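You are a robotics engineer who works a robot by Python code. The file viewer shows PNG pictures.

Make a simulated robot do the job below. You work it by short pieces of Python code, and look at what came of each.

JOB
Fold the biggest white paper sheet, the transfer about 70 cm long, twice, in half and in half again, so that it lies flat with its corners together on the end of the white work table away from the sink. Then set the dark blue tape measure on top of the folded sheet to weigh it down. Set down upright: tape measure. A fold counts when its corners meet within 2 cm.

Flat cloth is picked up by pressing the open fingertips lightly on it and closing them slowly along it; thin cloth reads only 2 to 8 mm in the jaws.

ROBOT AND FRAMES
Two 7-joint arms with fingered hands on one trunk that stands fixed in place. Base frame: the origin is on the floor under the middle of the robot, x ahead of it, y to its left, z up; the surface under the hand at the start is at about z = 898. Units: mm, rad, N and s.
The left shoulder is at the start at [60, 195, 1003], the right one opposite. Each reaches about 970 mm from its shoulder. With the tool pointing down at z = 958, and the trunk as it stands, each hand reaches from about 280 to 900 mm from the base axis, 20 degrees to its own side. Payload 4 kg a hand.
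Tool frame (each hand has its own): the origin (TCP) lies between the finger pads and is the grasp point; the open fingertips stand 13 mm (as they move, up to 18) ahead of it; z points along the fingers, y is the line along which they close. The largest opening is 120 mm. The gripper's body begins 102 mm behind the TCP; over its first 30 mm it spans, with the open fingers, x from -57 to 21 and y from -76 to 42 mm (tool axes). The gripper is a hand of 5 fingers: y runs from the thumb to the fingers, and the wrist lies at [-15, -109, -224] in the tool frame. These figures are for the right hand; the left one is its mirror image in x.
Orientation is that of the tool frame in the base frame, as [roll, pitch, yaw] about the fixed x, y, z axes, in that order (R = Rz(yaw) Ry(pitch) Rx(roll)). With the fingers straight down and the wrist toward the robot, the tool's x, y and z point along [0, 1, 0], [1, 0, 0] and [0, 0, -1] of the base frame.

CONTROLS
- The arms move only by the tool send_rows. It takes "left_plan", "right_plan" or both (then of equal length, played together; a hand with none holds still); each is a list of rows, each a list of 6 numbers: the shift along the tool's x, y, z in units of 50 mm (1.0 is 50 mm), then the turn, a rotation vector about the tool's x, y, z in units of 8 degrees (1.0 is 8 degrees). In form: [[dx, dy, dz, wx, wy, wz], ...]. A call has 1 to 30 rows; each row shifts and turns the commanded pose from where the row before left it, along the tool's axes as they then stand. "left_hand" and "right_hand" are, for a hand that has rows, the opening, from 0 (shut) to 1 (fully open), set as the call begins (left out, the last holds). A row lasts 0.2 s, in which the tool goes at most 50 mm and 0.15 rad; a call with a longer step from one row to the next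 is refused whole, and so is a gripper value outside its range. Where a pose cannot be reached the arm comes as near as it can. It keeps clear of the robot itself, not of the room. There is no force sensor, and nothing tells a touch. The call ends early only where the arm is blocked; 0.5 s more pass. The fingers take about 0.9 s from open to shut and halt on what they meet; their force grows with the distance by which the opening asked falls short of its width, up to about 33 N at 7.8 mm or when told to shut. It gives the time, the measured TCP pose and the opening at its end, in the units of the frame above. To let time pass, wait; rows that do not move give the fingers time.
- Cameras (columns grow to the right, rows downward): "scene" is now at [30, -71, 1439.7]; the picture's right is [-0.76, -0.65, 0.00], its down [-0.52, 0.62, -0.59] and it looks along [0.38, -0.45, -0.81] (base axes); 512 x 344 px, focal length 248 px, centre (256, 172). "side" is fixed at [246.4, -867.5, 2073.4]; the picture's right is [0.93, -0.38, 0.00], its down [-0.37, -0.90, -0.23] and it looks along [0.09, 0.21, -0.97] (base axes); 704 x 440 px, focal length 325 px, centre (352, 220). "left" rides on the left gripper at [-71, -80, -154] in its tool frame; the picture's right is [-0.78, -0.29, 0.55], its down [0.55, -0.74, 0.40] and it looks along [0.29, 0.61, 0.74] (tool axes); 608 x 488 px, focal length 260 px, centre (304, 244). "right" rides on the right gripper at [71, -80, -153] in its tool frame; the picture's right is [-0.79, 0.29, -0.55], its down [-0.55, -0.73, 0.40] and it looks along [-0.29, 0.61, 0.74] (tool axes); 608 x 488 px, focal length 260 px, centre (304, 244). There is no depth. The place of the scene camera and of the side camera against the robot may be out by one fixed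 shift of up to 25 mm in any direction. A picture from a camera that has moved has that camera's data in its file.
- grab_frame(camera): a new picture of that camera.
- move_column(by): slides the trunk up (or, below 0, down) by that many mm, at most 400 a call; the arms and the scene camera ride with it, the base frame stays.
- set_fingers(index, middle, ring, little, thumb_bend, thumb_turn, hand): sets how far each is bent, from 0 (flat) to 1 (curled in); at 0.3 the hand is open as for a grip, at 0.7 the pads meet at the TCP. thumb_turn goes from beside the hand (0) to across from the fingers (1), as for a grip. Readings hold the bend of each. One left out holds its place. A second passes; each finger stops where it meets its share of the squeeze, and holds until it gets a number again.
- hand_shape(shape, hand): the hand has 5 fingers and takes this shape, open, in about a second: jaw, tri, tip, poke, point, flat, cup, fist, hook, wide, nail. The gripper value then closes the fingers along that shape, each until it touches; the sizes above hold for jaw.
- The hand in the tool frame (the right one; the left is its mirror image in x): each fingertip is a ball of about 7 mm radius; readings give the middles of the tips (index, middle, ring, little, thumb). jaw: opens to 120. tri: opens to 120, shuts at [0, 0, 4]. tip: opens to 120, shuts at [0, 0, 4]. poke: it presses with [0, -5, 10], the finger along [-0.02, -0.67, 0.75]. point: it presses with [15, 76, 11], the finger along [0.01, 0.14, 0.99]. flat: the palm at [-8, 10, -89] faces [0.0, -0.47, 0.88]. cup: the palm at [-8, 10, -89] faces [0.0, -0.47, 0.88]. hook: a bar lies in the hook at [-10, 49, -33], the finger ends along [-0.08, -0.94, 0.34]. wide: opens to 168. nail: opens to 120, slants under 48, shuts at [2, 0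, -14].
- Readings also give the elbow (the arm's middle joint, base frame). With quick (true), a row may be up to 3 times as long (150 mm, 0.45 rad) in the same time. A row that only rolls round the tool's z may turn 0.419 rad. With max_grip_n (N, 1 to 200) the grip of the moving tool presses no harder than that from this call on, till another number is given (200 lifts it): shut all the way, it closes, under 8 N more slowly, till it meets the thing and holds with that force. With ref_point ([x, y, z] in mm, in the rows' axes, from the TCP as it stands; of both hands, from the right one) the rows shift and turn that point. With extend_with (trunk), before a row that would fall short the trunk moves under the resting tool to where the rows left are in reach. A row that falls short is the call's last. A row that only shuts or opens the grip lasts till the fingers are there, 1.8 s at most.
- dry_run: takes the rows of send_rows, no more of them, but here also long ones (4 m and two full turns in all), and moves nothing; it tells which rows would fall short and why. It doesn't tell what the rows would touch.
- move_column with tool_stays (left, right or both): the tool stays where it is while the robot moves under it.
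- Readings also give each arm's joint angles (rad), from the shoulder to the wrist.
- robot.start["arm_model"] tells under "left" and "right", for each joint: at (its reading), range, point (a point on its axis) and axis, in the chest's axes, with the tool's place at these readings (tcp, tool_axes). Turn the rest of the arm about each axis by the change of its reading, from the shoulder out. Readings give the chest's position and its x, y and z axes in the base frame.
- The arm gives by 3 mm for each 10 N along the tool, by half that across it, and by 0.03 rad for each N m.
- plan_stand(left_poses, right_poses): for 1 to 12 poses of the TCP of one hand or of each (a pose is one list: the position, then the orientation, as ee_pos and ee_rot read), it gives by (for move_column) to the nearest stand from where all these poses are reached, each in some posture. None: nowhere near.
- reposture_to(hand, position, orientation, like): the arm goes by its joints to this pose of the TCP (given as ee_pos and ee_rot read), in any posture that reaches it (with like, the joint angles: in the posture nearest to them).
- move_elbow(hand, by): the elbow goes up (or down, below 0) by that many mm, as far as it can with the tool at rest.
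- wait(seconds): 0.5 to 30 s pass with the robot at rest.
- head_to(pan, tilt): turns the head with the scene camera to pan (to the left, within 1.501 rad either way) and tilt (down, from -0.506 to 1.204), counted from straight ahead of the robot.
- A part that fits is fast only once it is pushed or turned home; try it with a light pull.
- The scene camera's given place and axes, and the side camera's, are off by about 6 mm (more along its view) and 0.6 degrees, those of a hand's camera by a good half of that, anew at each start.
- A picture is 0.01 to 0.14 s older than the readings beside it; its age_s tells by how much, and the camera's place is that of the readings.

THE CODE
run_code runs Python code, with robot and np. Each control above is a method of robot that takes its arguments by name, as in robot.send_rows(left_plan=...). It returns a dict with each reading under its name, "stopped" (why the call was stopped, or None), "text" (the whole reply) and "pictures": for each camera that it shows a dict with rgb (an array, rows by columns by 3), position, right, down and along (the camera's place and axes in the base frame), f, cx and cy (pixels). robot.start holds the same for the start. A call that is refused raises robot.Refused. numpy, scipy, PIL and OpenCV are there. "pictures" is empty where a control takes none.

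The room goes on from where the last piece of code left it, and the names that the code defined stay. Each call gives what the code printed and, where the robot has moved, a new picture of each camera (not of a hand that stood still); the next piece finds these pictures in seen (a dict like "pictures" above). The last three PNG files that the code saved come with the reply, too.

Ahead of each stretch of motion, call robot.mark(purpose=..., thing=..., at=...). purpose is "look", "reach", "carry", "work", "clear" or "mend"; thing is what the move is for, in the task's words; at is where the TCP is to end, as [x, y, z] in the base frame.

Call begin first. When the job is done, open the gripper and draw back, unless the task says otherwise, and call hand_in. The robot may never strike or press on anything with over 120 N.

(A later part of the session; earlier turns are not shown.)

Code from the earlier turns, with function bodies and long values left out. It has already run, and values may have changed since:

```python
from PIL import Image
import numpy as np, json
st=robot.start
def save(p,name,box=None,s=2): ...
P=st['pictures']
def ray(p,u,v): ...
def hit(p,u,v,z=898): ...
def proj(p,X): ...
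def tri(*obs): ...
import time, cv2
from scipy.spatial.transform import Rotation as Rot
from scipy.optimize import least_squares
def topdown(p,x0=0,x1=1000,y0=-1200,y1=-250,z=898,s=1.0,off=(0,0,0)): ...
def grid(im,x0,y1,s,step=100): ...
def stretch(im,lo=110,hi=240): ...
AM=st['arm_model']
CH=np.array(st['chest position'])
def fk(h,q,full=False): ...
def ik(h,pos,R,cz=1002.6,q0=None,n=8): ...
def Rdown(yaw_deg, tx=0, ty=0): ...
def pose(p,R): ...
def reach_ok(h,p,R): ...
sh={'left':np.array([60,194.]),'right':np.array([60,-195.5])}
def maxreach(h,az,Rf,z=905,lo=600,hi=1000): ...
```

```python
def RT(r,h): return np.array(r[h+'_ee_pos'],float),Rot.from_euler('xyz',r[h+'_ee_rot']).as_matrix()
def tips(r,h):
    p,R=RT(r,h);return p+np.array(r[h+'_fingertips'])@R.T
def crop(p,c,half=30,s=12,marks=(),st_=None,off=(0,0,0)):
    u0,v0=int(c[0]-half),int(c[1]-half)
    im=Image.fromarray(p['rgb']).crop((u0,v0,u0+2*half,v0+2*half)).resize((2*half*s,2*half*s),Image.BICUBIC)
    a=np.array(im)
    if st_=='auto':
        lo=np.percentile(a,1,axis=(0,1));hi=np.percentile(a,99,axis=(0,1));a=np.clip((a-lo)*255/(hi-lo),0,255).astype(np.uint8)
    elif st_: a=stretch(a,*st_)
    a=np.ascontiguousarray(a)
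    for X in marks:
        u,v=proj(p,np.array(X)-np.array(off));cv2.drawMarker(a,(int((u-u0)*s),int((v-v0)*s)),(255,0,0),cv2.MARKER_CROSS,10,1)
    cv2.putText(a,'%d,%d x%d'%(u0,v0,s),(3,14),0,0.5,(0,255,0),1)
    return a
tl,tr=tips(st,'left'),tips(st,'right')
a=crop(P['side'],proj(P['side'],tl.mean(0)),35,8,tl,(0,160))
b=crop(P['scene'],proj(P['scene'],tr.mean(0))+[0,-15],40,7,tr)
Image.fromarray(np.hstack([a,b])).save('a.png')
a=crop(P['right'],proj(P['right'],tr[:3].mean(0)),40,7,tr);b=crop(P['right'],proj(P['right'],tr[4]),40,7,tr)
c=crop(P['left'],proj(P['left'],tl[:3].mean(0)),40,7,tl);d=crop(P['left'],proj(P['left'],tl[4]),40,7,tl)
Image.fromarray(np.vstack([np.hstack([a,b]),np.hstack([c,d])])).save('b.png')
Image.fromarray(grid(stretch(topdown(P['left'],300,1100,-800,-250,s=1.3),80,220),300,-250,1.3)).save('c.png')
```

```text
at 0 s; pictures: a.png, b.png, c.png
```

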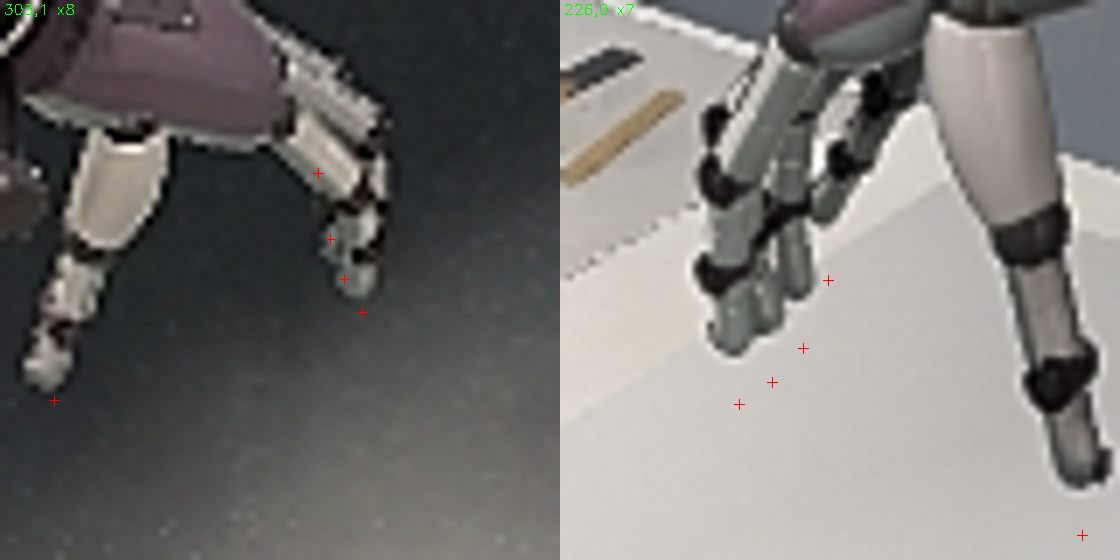

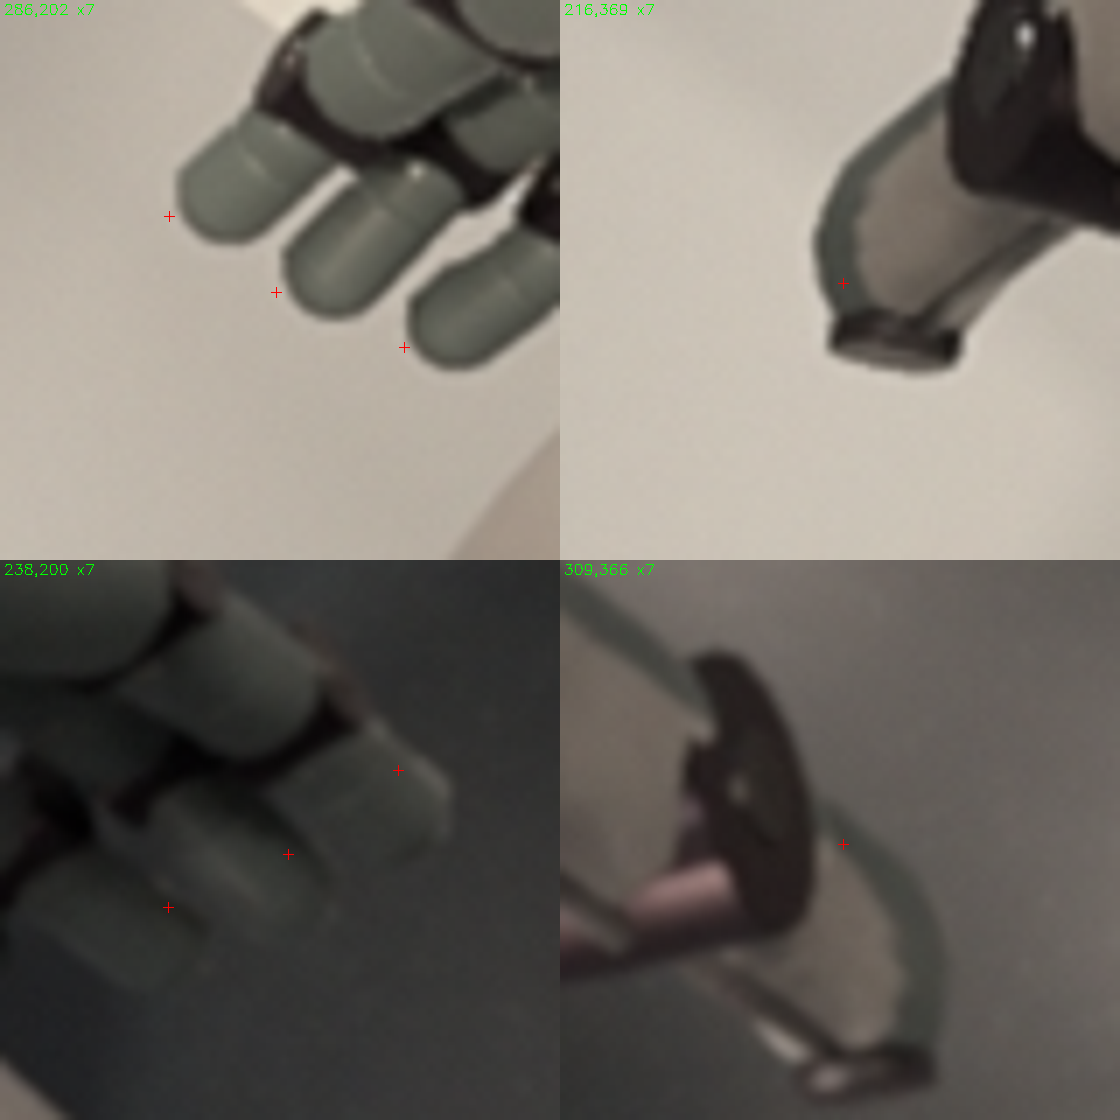

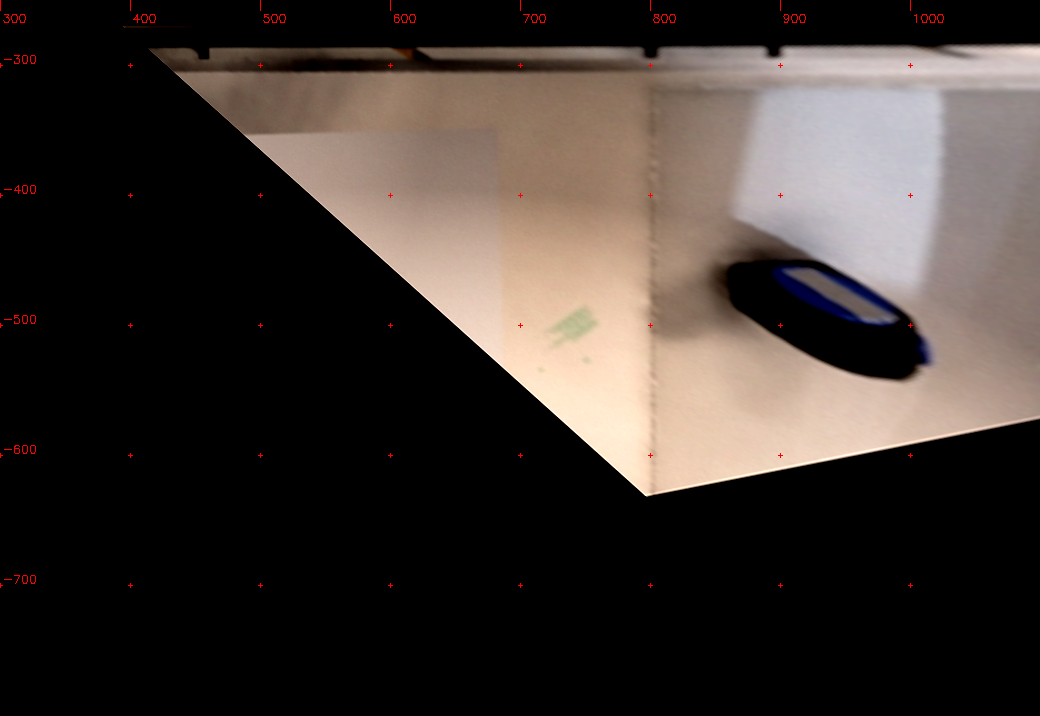

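```python
# bundle adjustment: obs = (cam name, picture, (u,v), feature name or known 3D point, sigma px)
OBS=[]
def o_td(cam,p,name,x,y,sig=0.6,z=898): OBS.append((cam,p,proj(p,[x,y,z]),name,sig))
for cam,d in dict(side=dict(A=(125,-351),B=(692,-337),C=(709,-1040),D=(147,-1056),g1=(759,-514),g2=(725,-521),T1=(31,-294),T2=(33,-1121),st=(86,-964),rd=(57,-679)),
                  scene=dict(A=(140,-380),B=(710,-364),D=(160,-1110),g1=(786,-546),T2=(41,-1172),st=(92,-1017)),
                  right=dict(B=(697,-355),g1=(767,-536),g2=(732,-542)),
                  left=dict(B=(683,-348),g1=(751,-527),g2=(716,-534))).items():
    for n,(x,y) in d.items(): o_td(cam,P[cam],n,x,y)
def camtip(p,h,tip):
    # fingertip in base frame consistent with the picture's own camera pose
    return None
for k,(u,v) in zip([0,1,2,4],[(318.6,229.1),(333.9,240.0),(351.4,247.4),(261.5,404.7)]): OBS.append(('right',P['right'],np.array([u,v]),tr[k],2 if k<4 else 3))
for k,(u,v) in zip([0,1,2,4],[(238+397/7,200+(820-560)/7),(238+280/7,200+(895-560)/7),(238+157/7,200+(937-560)/7),(309+320/7,366+(975-560)/7)]): OBS.append(('left',P['left'],np.array([u,v]),tl[k],2 if k<4 else 4))
OBS.append(('side',P['side'],np.array([303+355/8,1+279/8]),tl[0],0.8));OBS.append(('side',P['side'],np.array([303+45/8,1+368/8]),tl[4],0.8))
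OBS.append(('scene',P['scene'],np.array([226+(733-560)/7,333/7]),tr[0],1));OBS.append(('scene',P['scene'],np.array([226+(1079-560)/7,462/7]),tr[4],1))
CAMS=['side','scene','left','right']
def corr(p,c,shift):
    B=np.stack([p['right'],p['down'],p['along']],1);B2=B@Rot.from_rotvec(c[3:]).as_matrix()
    q=dict(p);q['position']=np.array(p['position'])+B@c[:3]+shift;q['right'],q['down'],q['along']=B2.T;return q
CAL={}
def bundle(zprior=(898,1.5)):
    names=sorted({o[3] for o in OBS if isinstance(o[3],str)})
    x0=np.zeros(24+4+2*len(names));x0[27]=zprior[0]
    for i,n in enumerate(names):
        o=[o for o in OBS if isinstance(o[3],str) and o[3]==n][0];x0[28+2*i:30+2*i]=hit(o[1],*o[2])[:2]
    def f(x):
        r=[]
        for cam,p,uv,F,sig in OBS:
            j=CAMS.index(cam);q=corr(p,x[6*j:6*j+6],x[24:27] if j<2 else 0)
            X=np.r_[x[28+2*names.index(F):30+2*names.index(F)],x[27]] if isinstance(F,str) else F
            r+=list((proj(q,X)-uv)/sig)
        for j in range(4):
            k=1 if j<2 else .6
            r+=list(x[6*j:6*j+3]/(k*np.array([4,4,7])))+list(x[6*j+3:6*j+6]/(k*0.008))
        r+=list(x[24:27]/12)+[(x[27]-zprior[0])/zprior[1]]
        return np.array(r)
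    s=least_squares(f,x0,x_scale='jac');x=s.x;sd=np.sqrt(np.diag(np.linalg.inv(s.jac.T@s.jac)))
    for j,c in enumerate(CAMS): CAL[c]=(x[6*j:6*j+6],x[24:27] if j<2 else np.zeros(3));print(c,x[6*j:6*j+3],np.degrees(x[6*j+3:6*j+6]).round(2).tolist())
    print('shift',x[24:27],'z',x[27],sd[27],'chi2',2*s.cost,len(s.fun)-len(x))
    F={n:x[28+2*i:30+2*i] for i,n in enumerate(names)}
    for i,n in enumerate(names): print(n,F[n],sd[28+2*i:30+2*i])
    return F,s
def C(cam,p): return corr(p,*CAL[cam])
F,s=bundle()
print([round(np.linalg.norm(F[a]-F[b]),1) for a,b in ['AB','BC','CD','DA','AC','BD']])
for y in [-950,-965,-980]:
    print(y,robot.plan_stand(right_poses=[pose((430,y,906),Rdown(1.6,-3,-45)),pose((280,y+60,1150),Rdown(1.6,-3,-45)),pose((480,y+60,910),Rdown(1.6,-3,-45))],
      left_poses=[pose((414,-405,909),Rdown(1.6,0,-10)),pose((280,-345,1150),Rdown(1.6,0,-10)),pose((480,-345,910),Rdown(1.6,0,-10))])['by'])
```

```text
side [ 1.   1.4 -3.4] [-0.24, 0.41, 0.29]
scene [-0.6  3.3  0.9] [-0.16, -0.2, 0.37]
left [ 0.  -4.2  5.4] [0.11, 0.08, 0.11]
right [-3.8  2.9  0.3] [0.09, -0.53, -0.08]
shift [ -7.6   3.8 -12.6] z 897.8046091376398 1.3700153398048183 chi2 36.62488146084572 48
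A [ 128.2 -361.6] [2.1 2.6]
B [ 687.2 -349.2] [2.  1.4]
C [  702.1 -1047.7] [4.3 4.1]
D [  144.1 -1059.8] [3.7 4.4]
T1 [  34.  -304.9] [3.2 3.7]
T2 [   30.3 -1122.6] [4.1 4.8]
g1 [ 754.7 -527. ] [2.5 1.8]
g2 [ 719.9 -533.9] [2.4 1.8]
rd [  56.9 -685.3] [3.3 3.7]
st [  81.5 -968.9] [3.5 4.1]
[np.float64(559.1), np.float64(698.7), np.float64(558.2), np.float64(698.4), np.float64(894.5), np.float64(894.4)]
-950 100.0
-965 100.0
-980 None
at 0 s; pictures: scene, side
```

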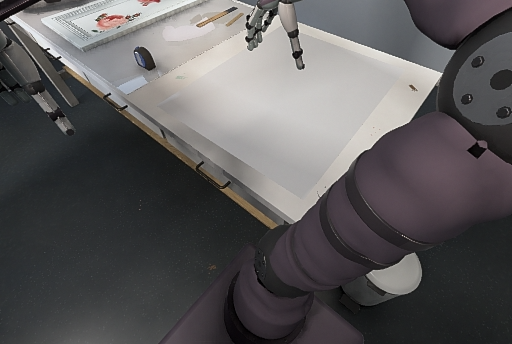

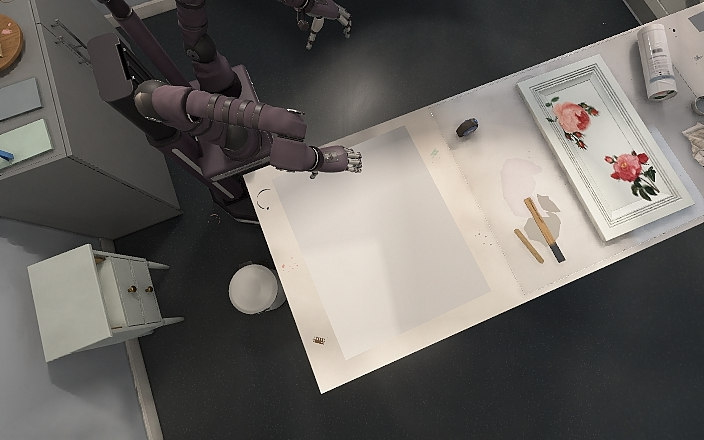

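```python
from scipy.spatial.transform import Slerp
CMD={'left':(np.array([480.8,-89.6,1159.]),Rdown(0)),'right':(np.array([333.6,-500.1,1129.]),Rdown(0))}
LAST=st
def rows_from(p0,R0,poses):
    rows=[];p,R=p0,R0
    for p1,R1 in poses:
        rows.append([float(v) for v in np.r_[R.T@(np.array(p1)-p)/50,Rot.from_matrix(R.T@R1).as_rotvec()/np.radians(8)]]);p,R=np.array(p1,float),R1
    return rows
def interp(start,wps,n,ease=True):
    # smooth path through waypoints, n poses
    from scipy.interpolate import PchipInterpolator
    Ps=np.array([start[0]]+[w[0] for w in wps],float);Rs=Rot.from_matrix([start[1]]+[w[1] for w in wps])
    d=np.maximum(np.linalg.norm(np.diff(Ps,axis=0),axis=1),(Rs[:-1].inv()*Rs[1:]).magnitude()*300)+1e-6
    s=np.r_[0,np.cumsum(d)]/d.sum();t=np.arange(1,n+1)/n
    if ease: t=0.5*t+0.5*(3*t**2-2*t**3)
    t=np.clip(t,0,s[-1])
    return list(zip(PchipInterpolator(s,Ps)(t),Slerp(s,Rs)(t).as_matrix()))
def show(r,hs=('left','right')):
    print('t',r['clock'],'stopped',r['stopped'],'chest',r['chest position'][2])
    for h in hs:
        p,R=RT(r,h);e=np.degrees(Rot.from_matrix(CMD[h][1].T@R).as_rotvec())
        print(h,p,'err',p-CMD[h][0],'rot',e,'w',r[h+'_width'],'elbow',r[h+'_elbow'])
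def send(dry=False,quiet=False,**kw):
    global LAST
    a={k:v for k,v in kw.items() if k not in('left','right')}
    for h in('left','right'):
        if h in kw: a[h+'_plan']=rows_from(*CMD[h],kw[h])
    if dry:
        a={k:v for k,v in a.items() if k.endswith('_plan')};r=robot.dry_run(**a);print(r['text'][:900]);return r
    r=robot.send_rows(**a);LAST=r
    for h in('left','right'):
        if h in kw: CMD[h]=(np.array(kw[h][-1][0],float),kw[h][-1][1])
    if r['stopped'] or not quiet: show(r,[h for h in('left','right') if h in kw])
    if r['stopped']: print(r['text'])
    return r
robot.mark(purpose='reach',thing='white paper sheet',at=[421,-960,935])
r=robot.move_column(by=100,tool_stays='both');LAST=r;show(r);print(r['text'])
RL=Rdown(1.3,0,-10);RR=Rdown(1.3,-3,-45)
pl=interp(CMD['left'],[((440,-300,1060),Rdown(1,0,-8)),((408.7,-400,940),RL)],16)
pr=interp(CMD['right'],[((395,-800,1050),Rdown(1,-2,-33)),((421,-958,938),RR)],16)
send(dry=True,left=pl,right=pr);
```

```text
t 2.1 stopped None chest 1101.5
left [ 479.8  -90.1 1159.3] err [-1.  -0.5  0.3] rot [ 0.1  0.1 -0. ] w 119.5 elbow [175.9, 221.3, 1436.2]
right [ 333.7 -501.  1128.9] err [ 0.1 -0.9 -0.1] rot [0.1 0.2 0. ] w 119.7 elbow [-15.3, -264.4, 1438.8]
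clock: 2.1
left_ee_pos: [479.8, -90.1, 1159.3]
left_ee_rot: [-3.14, -0.002, 1.571]
left_width: 119.5
left_shape: jaw
left_bend: [0.3, 0.3, 0.3, 0.3, 0.3, 0.97]
left_fingertips: [[-6.5, 67.9, 5.1], [11.5, 67.1, 4.8], [27.8, 67.7, 0.4], [43.1, 68.8, -18.8], [-0.3, -66.3, 2.1]]
left_joint angles: [-0.613, 0.326, 0.168, 1.662, 2.279, -1.04, -2.084]
left_elbow: [175.9, 221.3, 1436.2]
right_ee_pos: [333.7, -501.0, 1128.9]
right_ee_rot: [-3.14, -0.003, 1.57]
right_width: 119.7
right_shape: jaw
right_bend: [0.3, 0.3, 0.3, 0.3, 0.3, 0.97]
right_fingertips: [[6.6, 66.6, 4.7], [-10.7, 66.6, 4.5], [-28.1, 67.4, -0.2], [-42.4, 68.7, -17.4], [-0.3, -67.1, 1.3]]
right_joint angles: [0.613, -0.374, -0.045, 2.002, 0.188, 0.815, -0.859]
right_elbow: [-15.3, -264.4, 1438.8]
trunk travel left (down, up): [-525.0, 65.0]
chest position: [0.9, -1.0, 1101.5]
chest axes: [[1.0, 0.0, -0.0008], [0.0, 1.0, 0.001], [0.0008, -0.001, 1.0]]
head pan, tilt: [-0.869, 0.944]
every row is in reach
left fingertips at the last pose, as now bent (base frame): [[475.0, -405.0, 937.0], [475.0, -388.0, 934.0], [475.0, -370.0, 936.0], [476.0, -353.0, 951.0], [341.0, -401.0, 938.0]]
right fingertips at the last pose, as now bent (base frame): [[488.0, -955.0, 935.0], [488.0, -967.0, 947.0], [488.0, -975.0, 962.0], [488.0, -973.0, 985.0], [354.0, -960.0, 934.0]]
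at 2 s; pictures: scene, side
```

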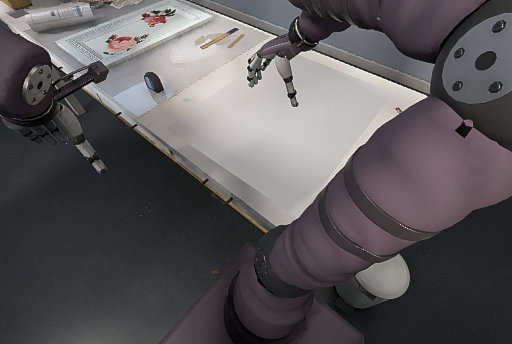

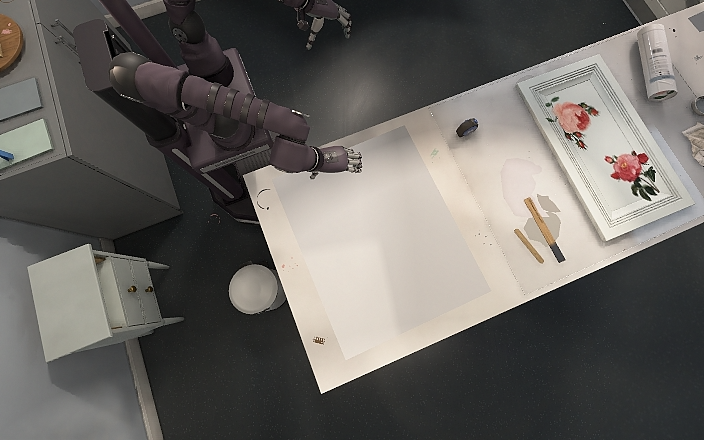

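```python
RL=Rdown(1.3,-1.3,-2)
pl=interp(CMD['left'],[((440,-300,1060),Rdown(1,-1,-2)),((408.7,-400,938),RL)],16)
pr=interp(CMD['right'],[((395,-800,1050),Rdown(1,-2,-33)),((421,-958,936),RR)],16)
r=send(dry=True,left=pl,right=pr)
if 'every row' in r['text']:
    robot.mark(purpose='reach',thing='white paper sheet',at=[421,-958,936])
    r=send(left=pl,right=pr);print(tips(r,'left'),tips(r,'right'))
```

```text
every row is in reach
left fingertips at the last pose, as now bent (base frame): [[475.0, -404.0, 936.0], [475.0, -387.0, 935.0], [475.0, -370.0, 939.0], [476.0, -354.0, 957.0], [341.0, -401.0, 935.0]]
right fingertips at the last pose, as now bent (base frame): [[488.0, -955.0, 933.0], [488.0, -967.0, 945.0], [488.0, -975.0, 960.0], [488.0, -973.0, 984.0], [354.0, -960.0, 932.0]]
t 6.6 stopped None chest 1102.3
left [ 407.1 -399.   937. ] err [-1.6  1.  -1. ] rot [0.4 0.  0.2] w 119.5 elbow [226.6, -53.1, 1296.0]
right [ 421.2 -957.3  937.1] err [0.2 0.7 1.1] rot [ 0.3  0.3 -0.1] w 119.7 elbow [183.6, -497.1, 1236.5]
[[ 475.2 -404.4  933.3]
 [ 474.1 -386.4  932.9]
 [ 474.3 -370.   936.8]
 [ 474.8 -354.   955.5]
 [ 340.9 -400.6  933.8]] [[ 488.1 -954.5  932.3]
 [ 487.7 -966.7  944.6]
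 [ 488.  -975.7  960.2]
 [ 488.2 -973.8  982.5]
 [ 354.2 -959.8  933.2]]
at 7 s; pictures: scene, right, left, side
```

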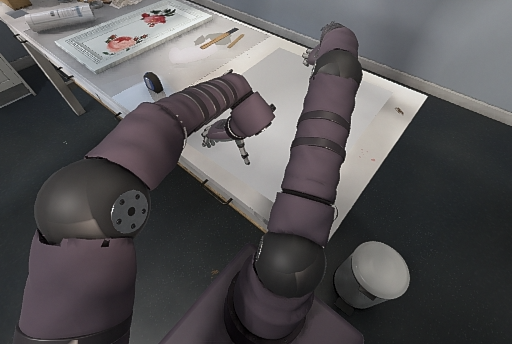

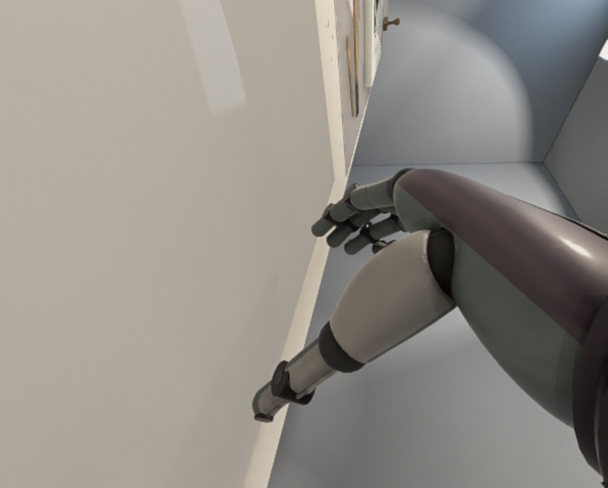

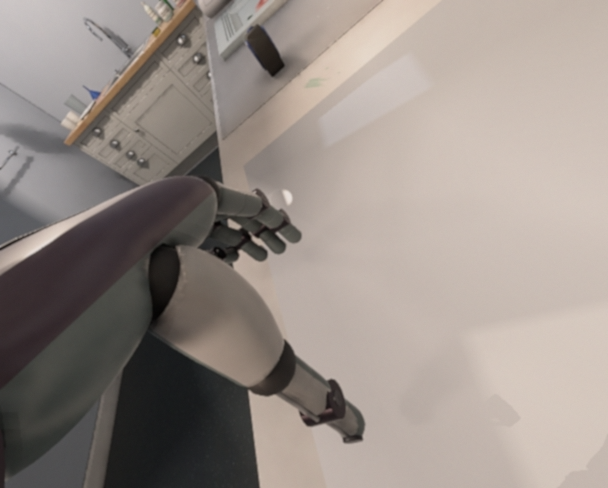

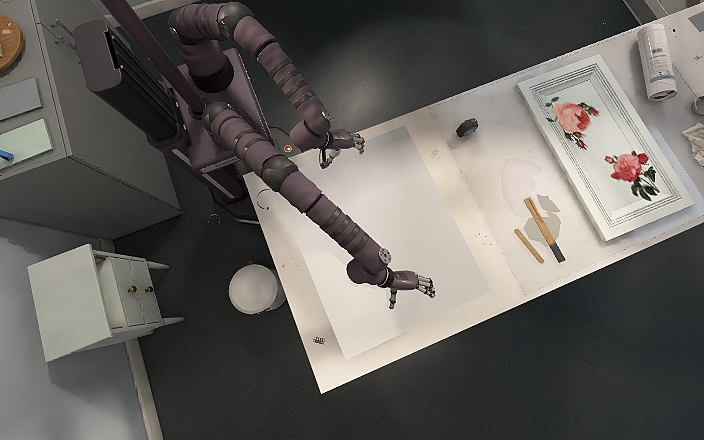

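```python
P1={k:v for k,v in seen.items()};r1=r
tl1,tr1=tips(r1,'left'),tips(r1,'right')
S1=C('side',P1['side'])
a=crop(S1,proj(S1,tl1[[0,4]].mean(0)),30,10,tl1);b=crop(S1,proj(S1,tr1[[0,4]].mean(0)),30,10,tr1)
Image.fromarray(np.hstack([a,b])).save('a.png')
def tdm(p,x0,x1,y0,y1,s,marks=(),z=898,lohi=(110,240),step=50):
    im=topdown(p,x0,x1,y0,y1,z=z,s=s)
    if lohi=='auto':
        g=im.mean(2);m=g>np.percentile(g,60)*0.72;lo=np.percentile(im[m],1,axis=0);hi=np.percentile(im[m],99.5,axis=0);im=np.clip((im-lo)*235/(hi-lo)+20,0,255).astype(np.uint8)
    elif lohi: im=stretch(im,*lohi)
    im=grid(np.ascontiguousarray(im),x0,y1,s,step)
    for X in marks: cv2.drawMarker(im,(int((X[0]-x0)*s),int((y1-X[1])*s)),(0,0,255),cv2.MARKER_TILTED_CROSS,9,1)
    return im
Image.fromarray(tdm(C('left',P1['left']),300,950,-650,-280,2,list(F.values()))).save('b.png')
Image.fromarray(tdm(C('right',P1['right']),300,950,-1200,-750,2,list(F.values()))).save('c.png')
```

```text
at 7 s; pictures: a.png, b.png, c.png
```

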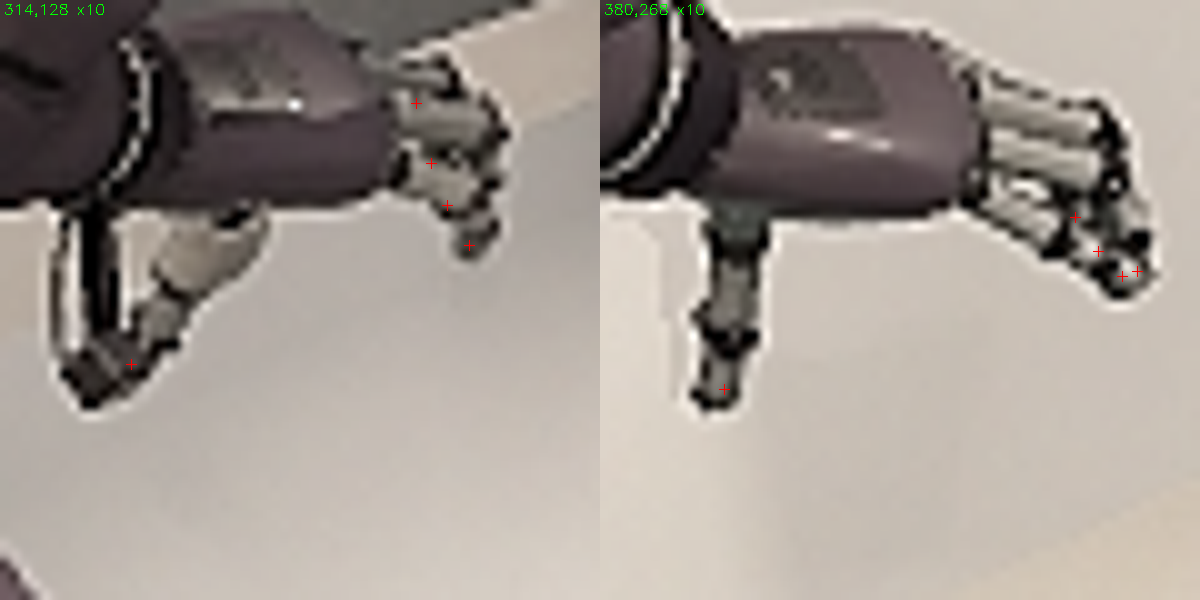

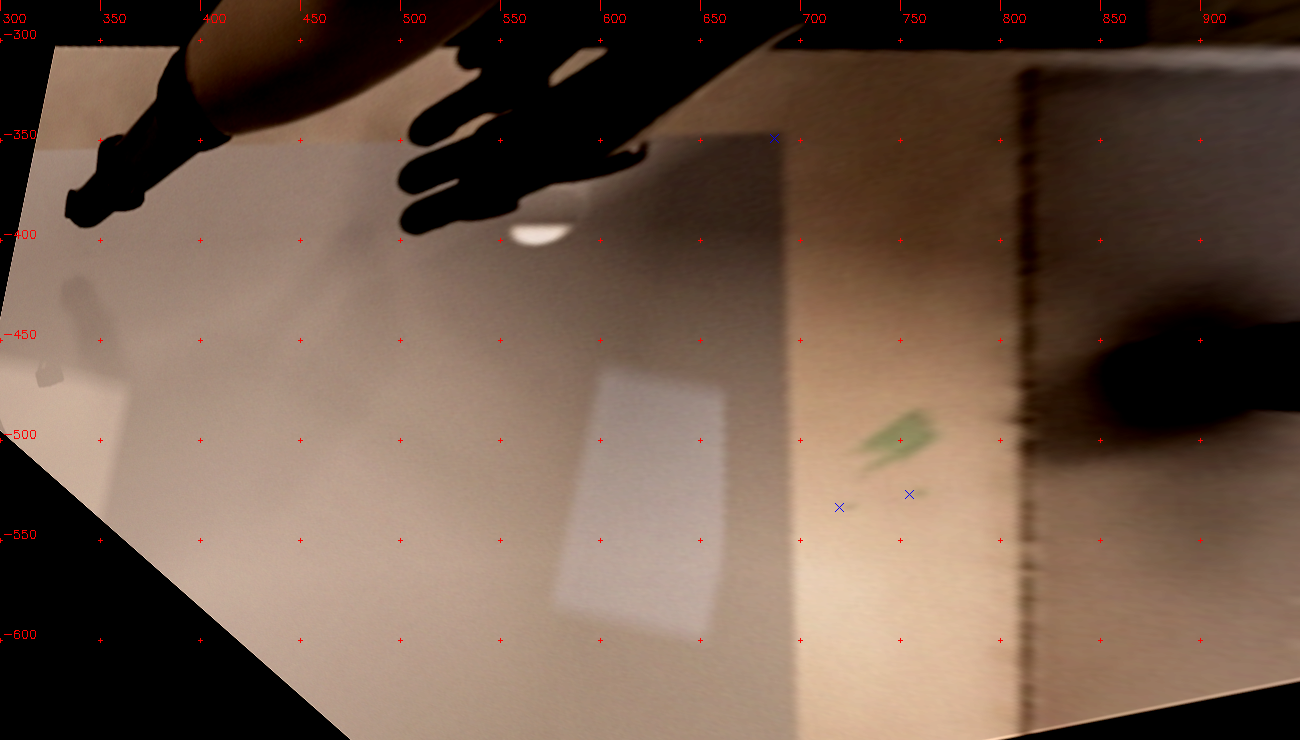

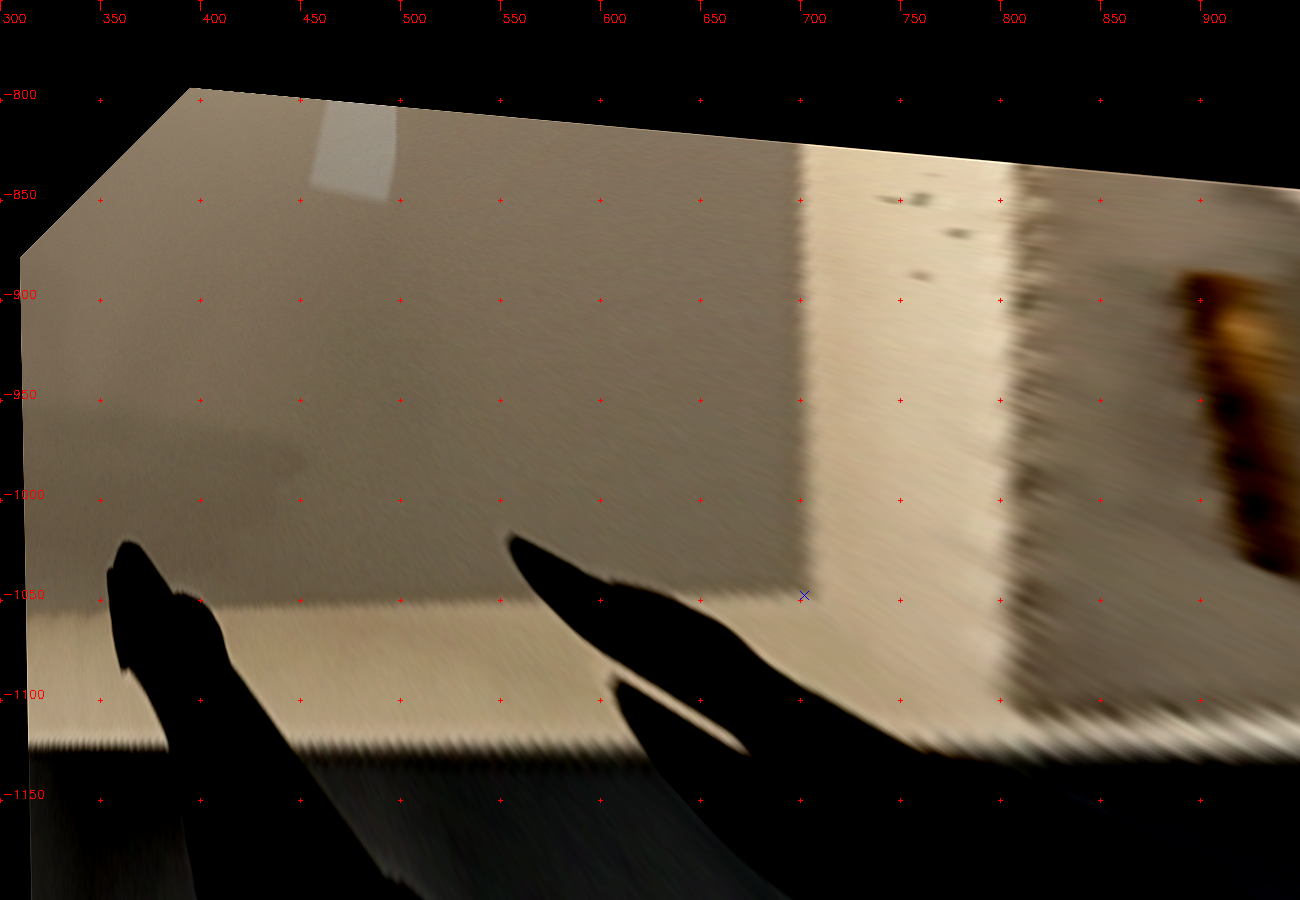

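```python
def o_c(cam,p,name,x,y,sig=0.8,z=898): OBS.append((cam,p,proj(C(cam,p),[x,y,z]),name,sig))
o_c('left',P1['left'],'B',691.5,-346);o_c('left',P1['left'],'g1',760,-526.5);o_c('left',P1['left'],'g2',725,-533.5)
o_c('right',P1['right'],'C',703,-1046);o_c('right',P1['right'],'d1',778.5,-866.5);o_c('right',P1['right'],'d2',760,-888);o_c('right',P1['right'],'d3',761,-849.5)
o_td('side',P['side'],'d1',781,-859);o_td('side',P['side'],'d2',763,-880);o_td('side',P['side'],'d3',763,-841)
OBS.append(('side',P1['side'],np.array([314+47.0,128+24.2]),tl1[0],0.6));OBS.append(('side',P1['side'],np.array([380+11.9,268+38.8]),tr1[4],0.6))
F,s=bundle((899,2.5))
mid0=(F['A']+F['B'])/2;mid1=(F['C']+F['D'])/2
midx=lambda y: mid0[0]+(mid1[0]-mid0[0])*(y-mid0[1])/(mid1[1]-mid0[1])
print(midx(-400),midx(-958))
def fkpos(r,h):
    T,R=fk(h,r[h+'_joint angles']);A=np.array(r['chest axes']).T;return np.array(r['chest position'])+A@T,A@R
for h in('left','right'): print(fkpos(r1,h)[0],RT(r1,h)[0],CMD[h][0])
```

```text
side [ 1.9  1.2 -3.1] [-0.18, 0.31, 0.16]
scene [0.  3.7 0.3] [-0.11, -0.24, 0.26]
left [ 0.  -4.2  7. ] [0.08, 0.24, 0.06]
right [-3.6  3.1  0.3] [0.14, -0.58, -0.07]
shift [ -6.5   2.3 -13.9] z 898.9391119724603 1.171667645441589 chi2 42.03087714042754 66
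A [ 128.5 -362.4] [1.8 2.1]
B [ 685.9 -348.8] [1.4 1.2]
C [  702.3 -1045.5] [2.7 2. ]
D [  145.9 -1059.5] [2.4 2.6]
T1 [  34.  -306.2] [2.8 3. ]
T2 [   32.6 -1122.4] [2.7 2.9]
d1 [ 774.5 -865.8] [3.  1.4]
d2 [ 756.4 -887.1] [2.9 1.4]
d3 [ 756.5 -848.8] [2.9 1.3]
g1 [ 753.5 -526.1] [1.7 1.2]
g2 [ 718.9 -532.9] [1.7 1.2]
rd [  57.9 -686. ] [2.6 2.7]
st [  83.3 -968.9] [2.4 2.5]
408.28887986595504 421.83560365434226
[ 407.8 -397.1  937.4] [ 407.1 -399.   937. ] [ 408.7 -400.   938. ]
[ 420.1 -955.9  938.4] [ 421.2 -957.3  937.1] [ 421. -958.  936.]
at 7 s; pictures: none, as the robot has not moved
```

```python
def fshow(r,hs=('left','right')):
    for h in hs:
        p,R=RT(r,h);pf,Rf=fkpos(r,h)
        print(' ',h,'cmd',CMD[h][0],'e',p-CMD[h][0],'efk',pf-CMD[h][0],'rot',np.degrees(Rot.from_matrix(CMD[h][1].T@R).as_rotvec()),np.degrees(Rot.from_matrix(CMD[h][1].T@Rf).as_rotvec()),'w',r[h+'_width'],r[h+'_bend'])
        t=np.array(r[h+'_fingertips']);print('    tool',t[[0,1,4]].tolist(),'base',np.round(tips(r,h)[[0,1,4]],1).tolist())
robot.mark(purpose='reach',thing='white paper sheet',at=[421.8,-958,907])
r=send(quiet=True,left=interp(CMD['left'],[((408.5,-400,911),RL)],5),right=interp(CMD['right'],[((421.8,-958,909),RR)],5));fshow(r)
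r=send(quiet=True,left=[((408.5,-400,909),RL)],right=[((421.8,-958,907),RR)]);fshow(r)
```

```text
left cmd [ 408.5 -400.   911. ] e [-0.4  1.3  1. ] efk [0.5 2.5 1.4] rot [ 0.2 -0.   0.2] [0.2 0.  0.2] w 119.5 [0.3, 0.3, 0.3, 0.3, 0.3, 0.97]
    tool [[-6.5, 67.9, 5.1], [11.5, 67.1, 4.8], [-0.3, -66.3, 2.1]] base [[476.2, -404.1, 908.4], [475.1, -386.1, 908.0], [341.9, -400.3, 908.7]]
  right cmd [ 421.8 -958.   909. ] e [-0.8  0.9  2.3] efk [0.1 2.6 3.1] rot [ 0.1 -0.   0.1] [ 0.  -0.1  0.2] w 119.7 [0.3, 0.3, 0.3, 0.3, 0.3, 0.97]
    tool [[6.6, 66.6, 4.7], [-10.7, 66.6, 4.5], [-0.3, -67.1, 1.3]] base [[487.9, -954.4, 906.8], [487.5, -966.5, 919.2], [354.1, -959.6, 907.1]]
  left cmd [ 408.5 -400.   909. ] e [-1.1  0.6  1.4] efk [-0.9  1.9  1.3] rot [ 0.2 -0.   0.2] [ 0.1 -0.   0.2] w 119.5 [0.3, 0.3, 0.3, 0.3, 0.3, 0.97]
    tool [[-6.5, 67.9, 5.1], [11.5, 67.1, 4.8], [-0.3, -66.3, 2.1]] base [[475.5, -404.8, 906.8], [474.4, -386.8, 906.4], [341.2, -401.0, 907.1]]
  right cmd [ 421.8 -958.   907. ] e [0.5 1.8 2.5] efk [-0.8  2.5  1.6] rot [ 0.3 -0.1  0. ] [ 0.3 -0.1  0.1] w 119.9 [0.3, 0.3, 0.3, 0.3, 0.3, 0.98]
    tool [[6.6, 66.6, 4.7], [-10.7, 66.6, 4.5], [-1.3, -67.2, 1.4]] base [[489.2, -953.6, 904.8], [488.8, -965.7, 917.2], [355.2, -959.3, 906.1]]
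at 9 s; pictures: scene, right, left, side
```

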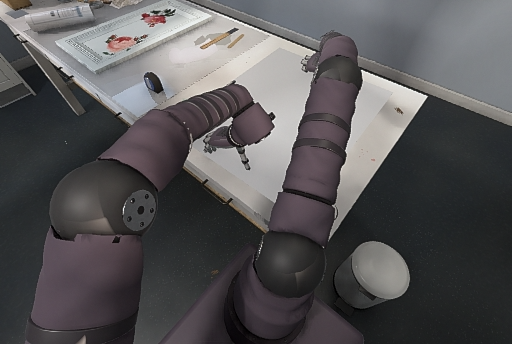

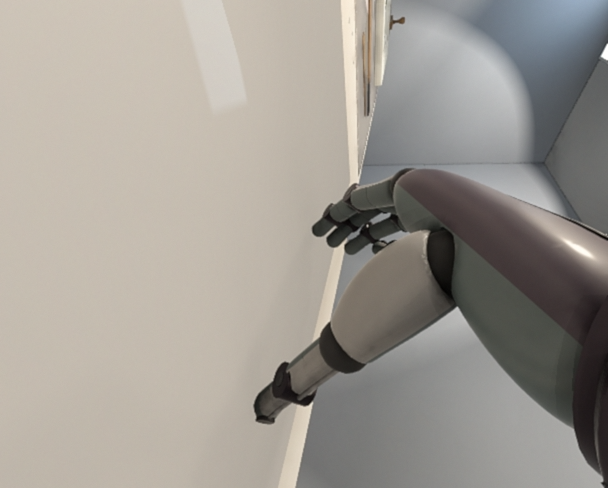

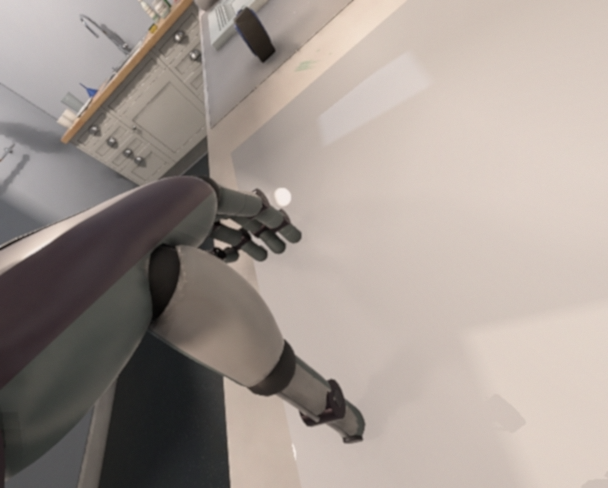

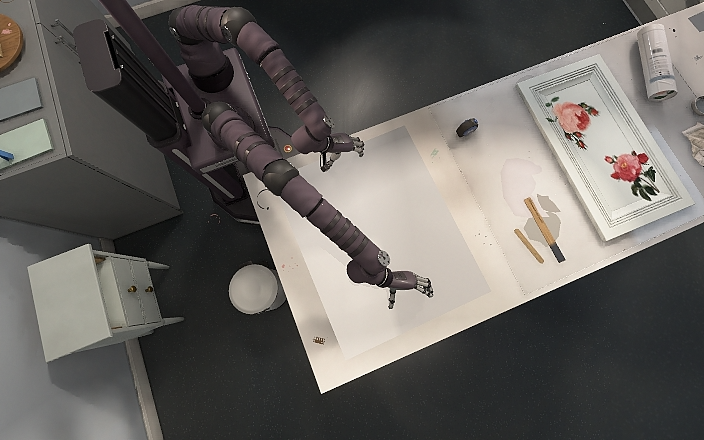

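```python
r=send(quiet=True,left=[((409,-400,907),RL)],right=[((421.8,-958,905.5),RR)]);fshow(r)
```

```text
left cmd [ 409. -400.  907.] e [-0.5  0.5  2.7] efk [-0.5  2.2  2.2] rot [-0.1  0.   0.2] [-0.1 -0.   0.2] w 119.1 [0.3, 0.31, 0.3, 0.3, 0.3, 0.97]
    tool [[-6.5, 67.9, 5.1], [11.1, 66.3, 4.2], [-0.3, -66.3, 2.1]] base [[476.6, -404.9, 906.5], [474.7, -387.3, 906.8], [342.3, -401.1, 906.0]]
  right cmd [ 421.8 -958.   905.5] e [0.3 1.9 3.8] efk [0.  2.9 3.6] rot [ 0.  -0.3  0.1] [ 0.1 -0.1  0.1] w 113.0 [0.3, 0.3, 0.3, 0.3, 0.34, 0.98]
    tool [[6.6, 66.6, 4.7], [-10.7, 66.6, 4.5], [-1.3, -67.2, 1.4]] base [[489.0, -953.4, 904.9], [488.6, -965.4, 917.3], [355.1, -959.4, 905.7]]
at 10 s; pictures: scene, side
```

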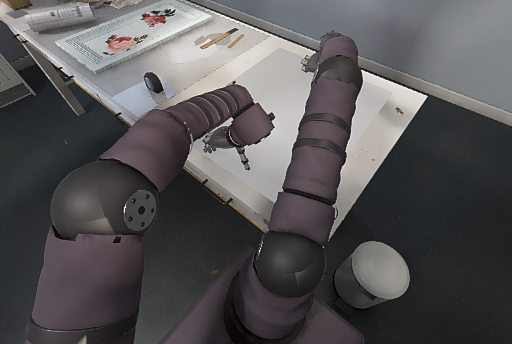

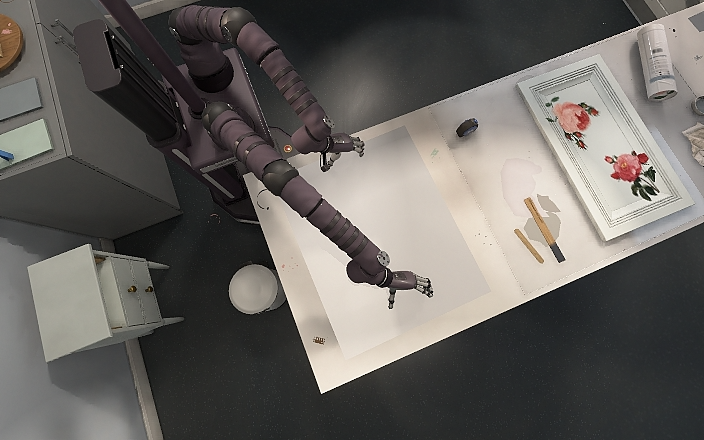

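```python
robot.mark(purpose='work',thing='white paper sheet',at=[421.8,-958,907])
GL=np.array([409,-400,906.5]);GR=np.array([421.8,-958,905.5])
def closestep(o,dl,dr,**kw):
    r=send(quiet=True,left=[(GL-RL[:,2]*dl,RL)],right=[(GR-RR[:,2]*dr,RR)],left_hand=o,right_hand=o,**kw);fshow(r);return r
r=closestep(0.9,1.5,1.5)
r=closestep(0.8,3,3)
def views(cams=('left','right')):
    out={c:robot.grab_frame(camera=c)['pictures'][c] for c in cams};return out
V=views(('left','right','side'))
Image.fromarray(tdm(C('side',V['side']),50,800,-1130,-290,1.3,[F[k] for k in 'ABCD'],z=899,step=100)).save('a.png')
Image.fromarray(np.hstack([V['left']['rgb'],V['right']['rgb']])).save('b.png')
```

```text
left cmd [ 409.  -399.9  908. ] e [-3.8 -1.5  4.1] efk [-2.7  1.5  5.1] rot [ 0.8 -0.2  0.3] [ 0.6 -0.2  0.2] w 101.1 [0.4, 0.36, 0.37, 0.37, 0.36, 0.98]
    tool [[-5.8, 51.3, 6.0], [10.9, 57.8, 4.0], [-1.0, -47.5, 6.8]] base [[456.6, -406.6, 906.8], [462.9, -389.7, 908.2], [357.8, -403.5, 904.9]]
  right cmd [ 421.7 -956.9  906.6] e [-1.7  0.5  2.7] efk [-0.8  2.2  4.9] rot [ 0.3 -0.1  0.2] [ 0.2 -0.2  0.1] w 104.8 [0.34, 0.34, 0.36, 0.36, 0.36, 0.99]
    tool [[5.0, 61.5, 5.3], [-10.3, 61.2, 5.4], [-2.5, -52.6, 4.2]] base [[481.8, -955.6, 905.1], [481.1, -966.5, 915.9], [367.6, -962.0, 905.4]]
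  left cmd [ 408.9 -399.9  909.5] e [0.2 0.3 3.1] efk [-0.1 -0.1  6.2] rot [0.6 0.  0.2] [ 0.4 -0.1  0.2] w 88.7 [0.43, 0.4, 0.38, 0.38, 0.4, 0.99]
    tool [[-4.5, 47.9, 5.6], [11.0, 52.2, 4.9], [-1.1, -39.3, 6.9]] base [[457.1, -403.4, 907.7], [461.1, -387.8, 907.9], [369.9, -401.7, 905.3]]
  right cmd [ 421.6 -955.9  907.6] e [2.3 0.2 3.4] efk [2.  0.6 4.8] rot [ 0.  -0.2  0.2] [-0.2 -0.3  0.3] w 59.4 [0.53, 0.48, 0.44, 0.45, 0.54, 1.0]
    tool [[5.1, 33.1, 4.7], [-10.8, 40.2, 2.5], [1.4, -9.1, 1.0]] base [[457.3, -954.8, 905.9], [463.9, -964.3, 919.1], [414.9, -955.6, 908.8]]
at 12 s; pictures: scene, right, left, side, a.png, b.png
```

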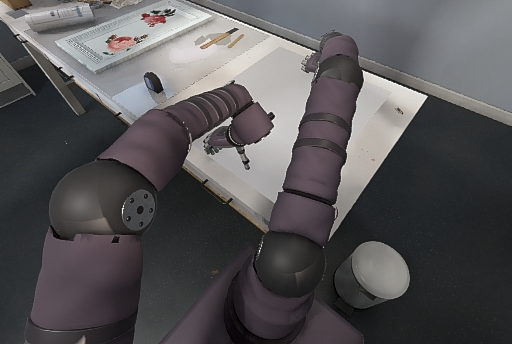

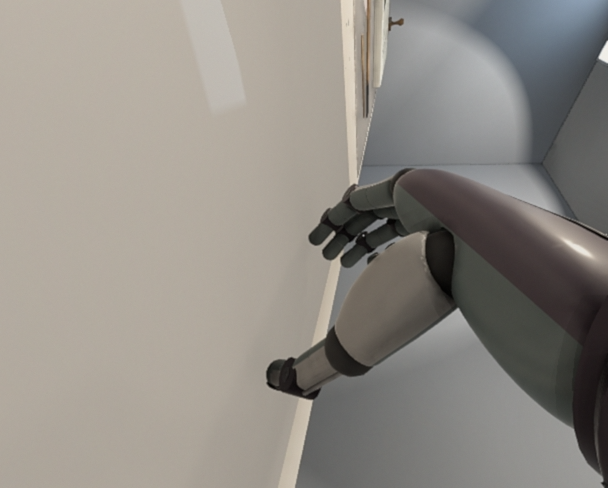

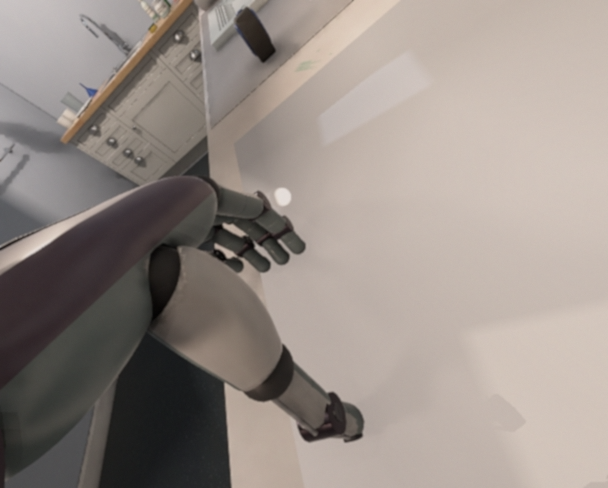

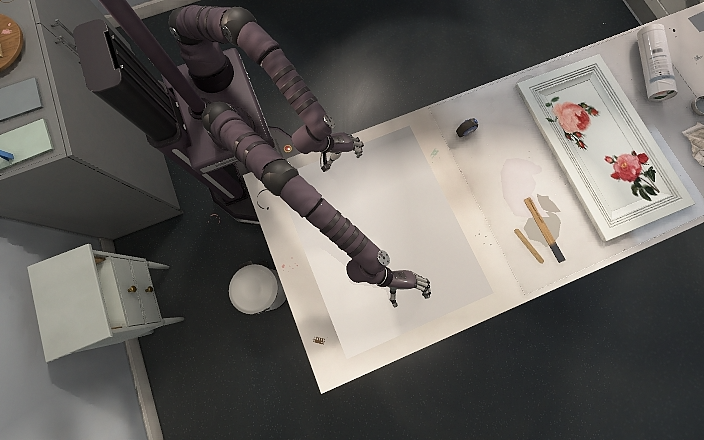

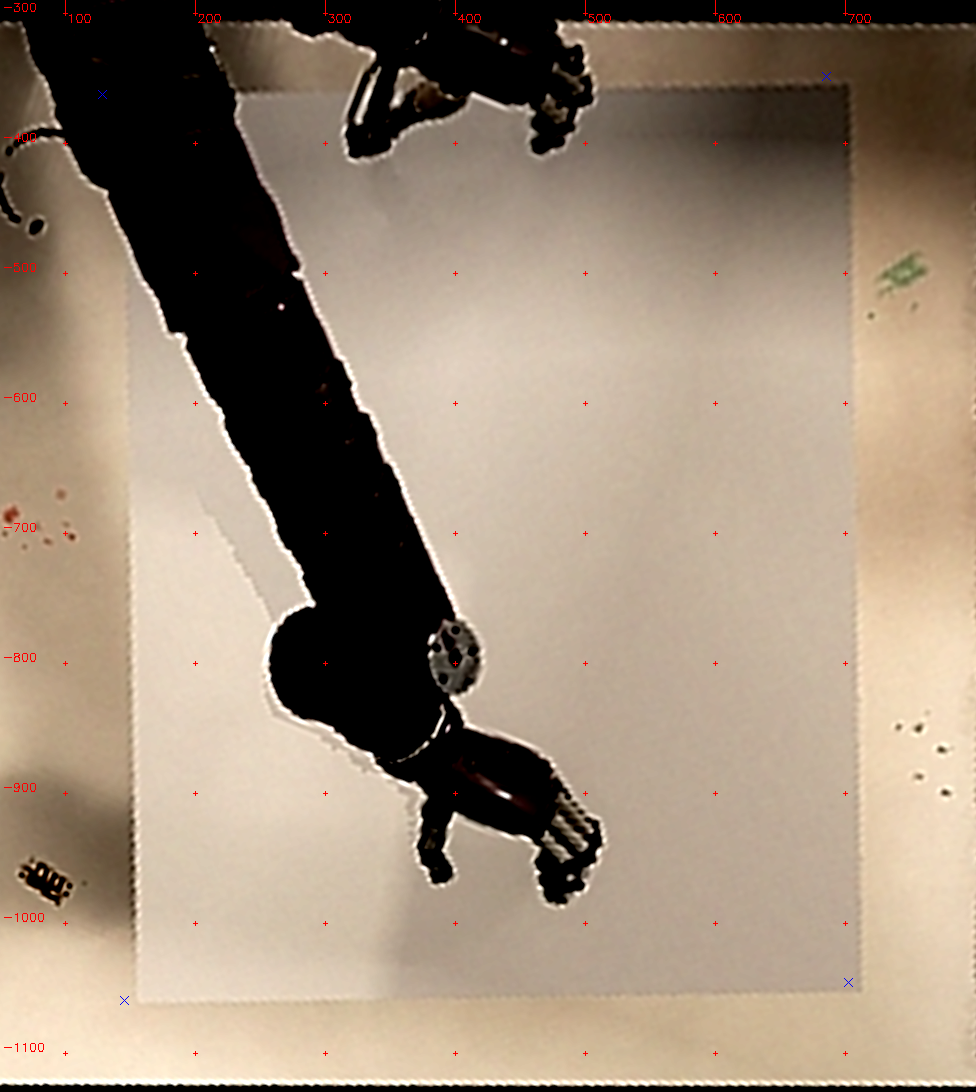

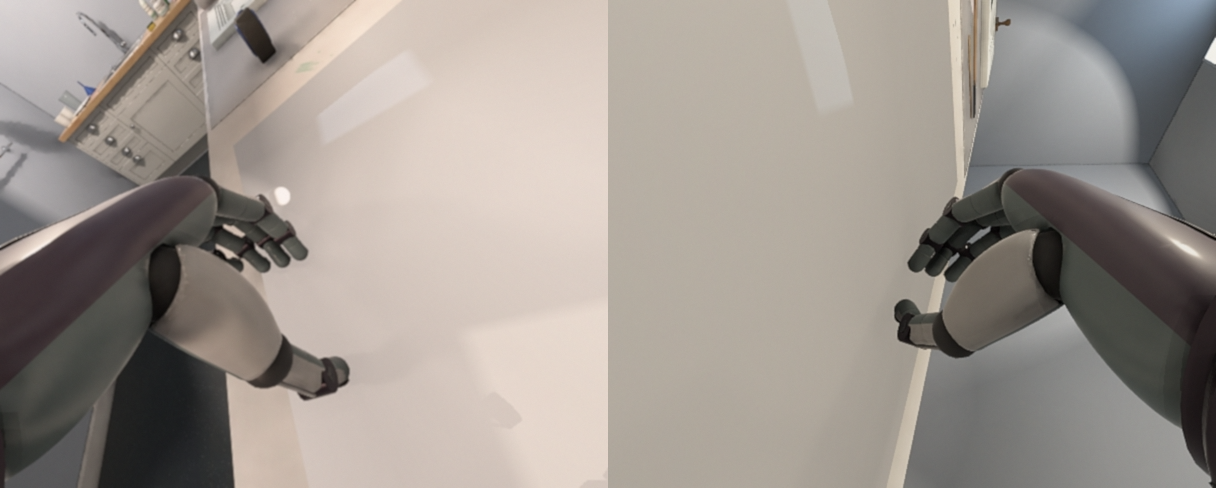

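```python
r=robot.grab_frame(camera='right');print(r['text'])
V=views(('left','right','side'))
Image.fromarray(np.hstack([V['left']['rgb'],V['right']['rgb']])).save('b.png')
a=crop(V['left'],(300,340),120,4,st_=(120,230));b=crop(V['right'],(300,330),120,4,st_=(120,220))
Image.fromarray(np.hstack([a,b])).save('a.png')
```

```text
taken
at 12 s; pictures: b.png, a.png
```

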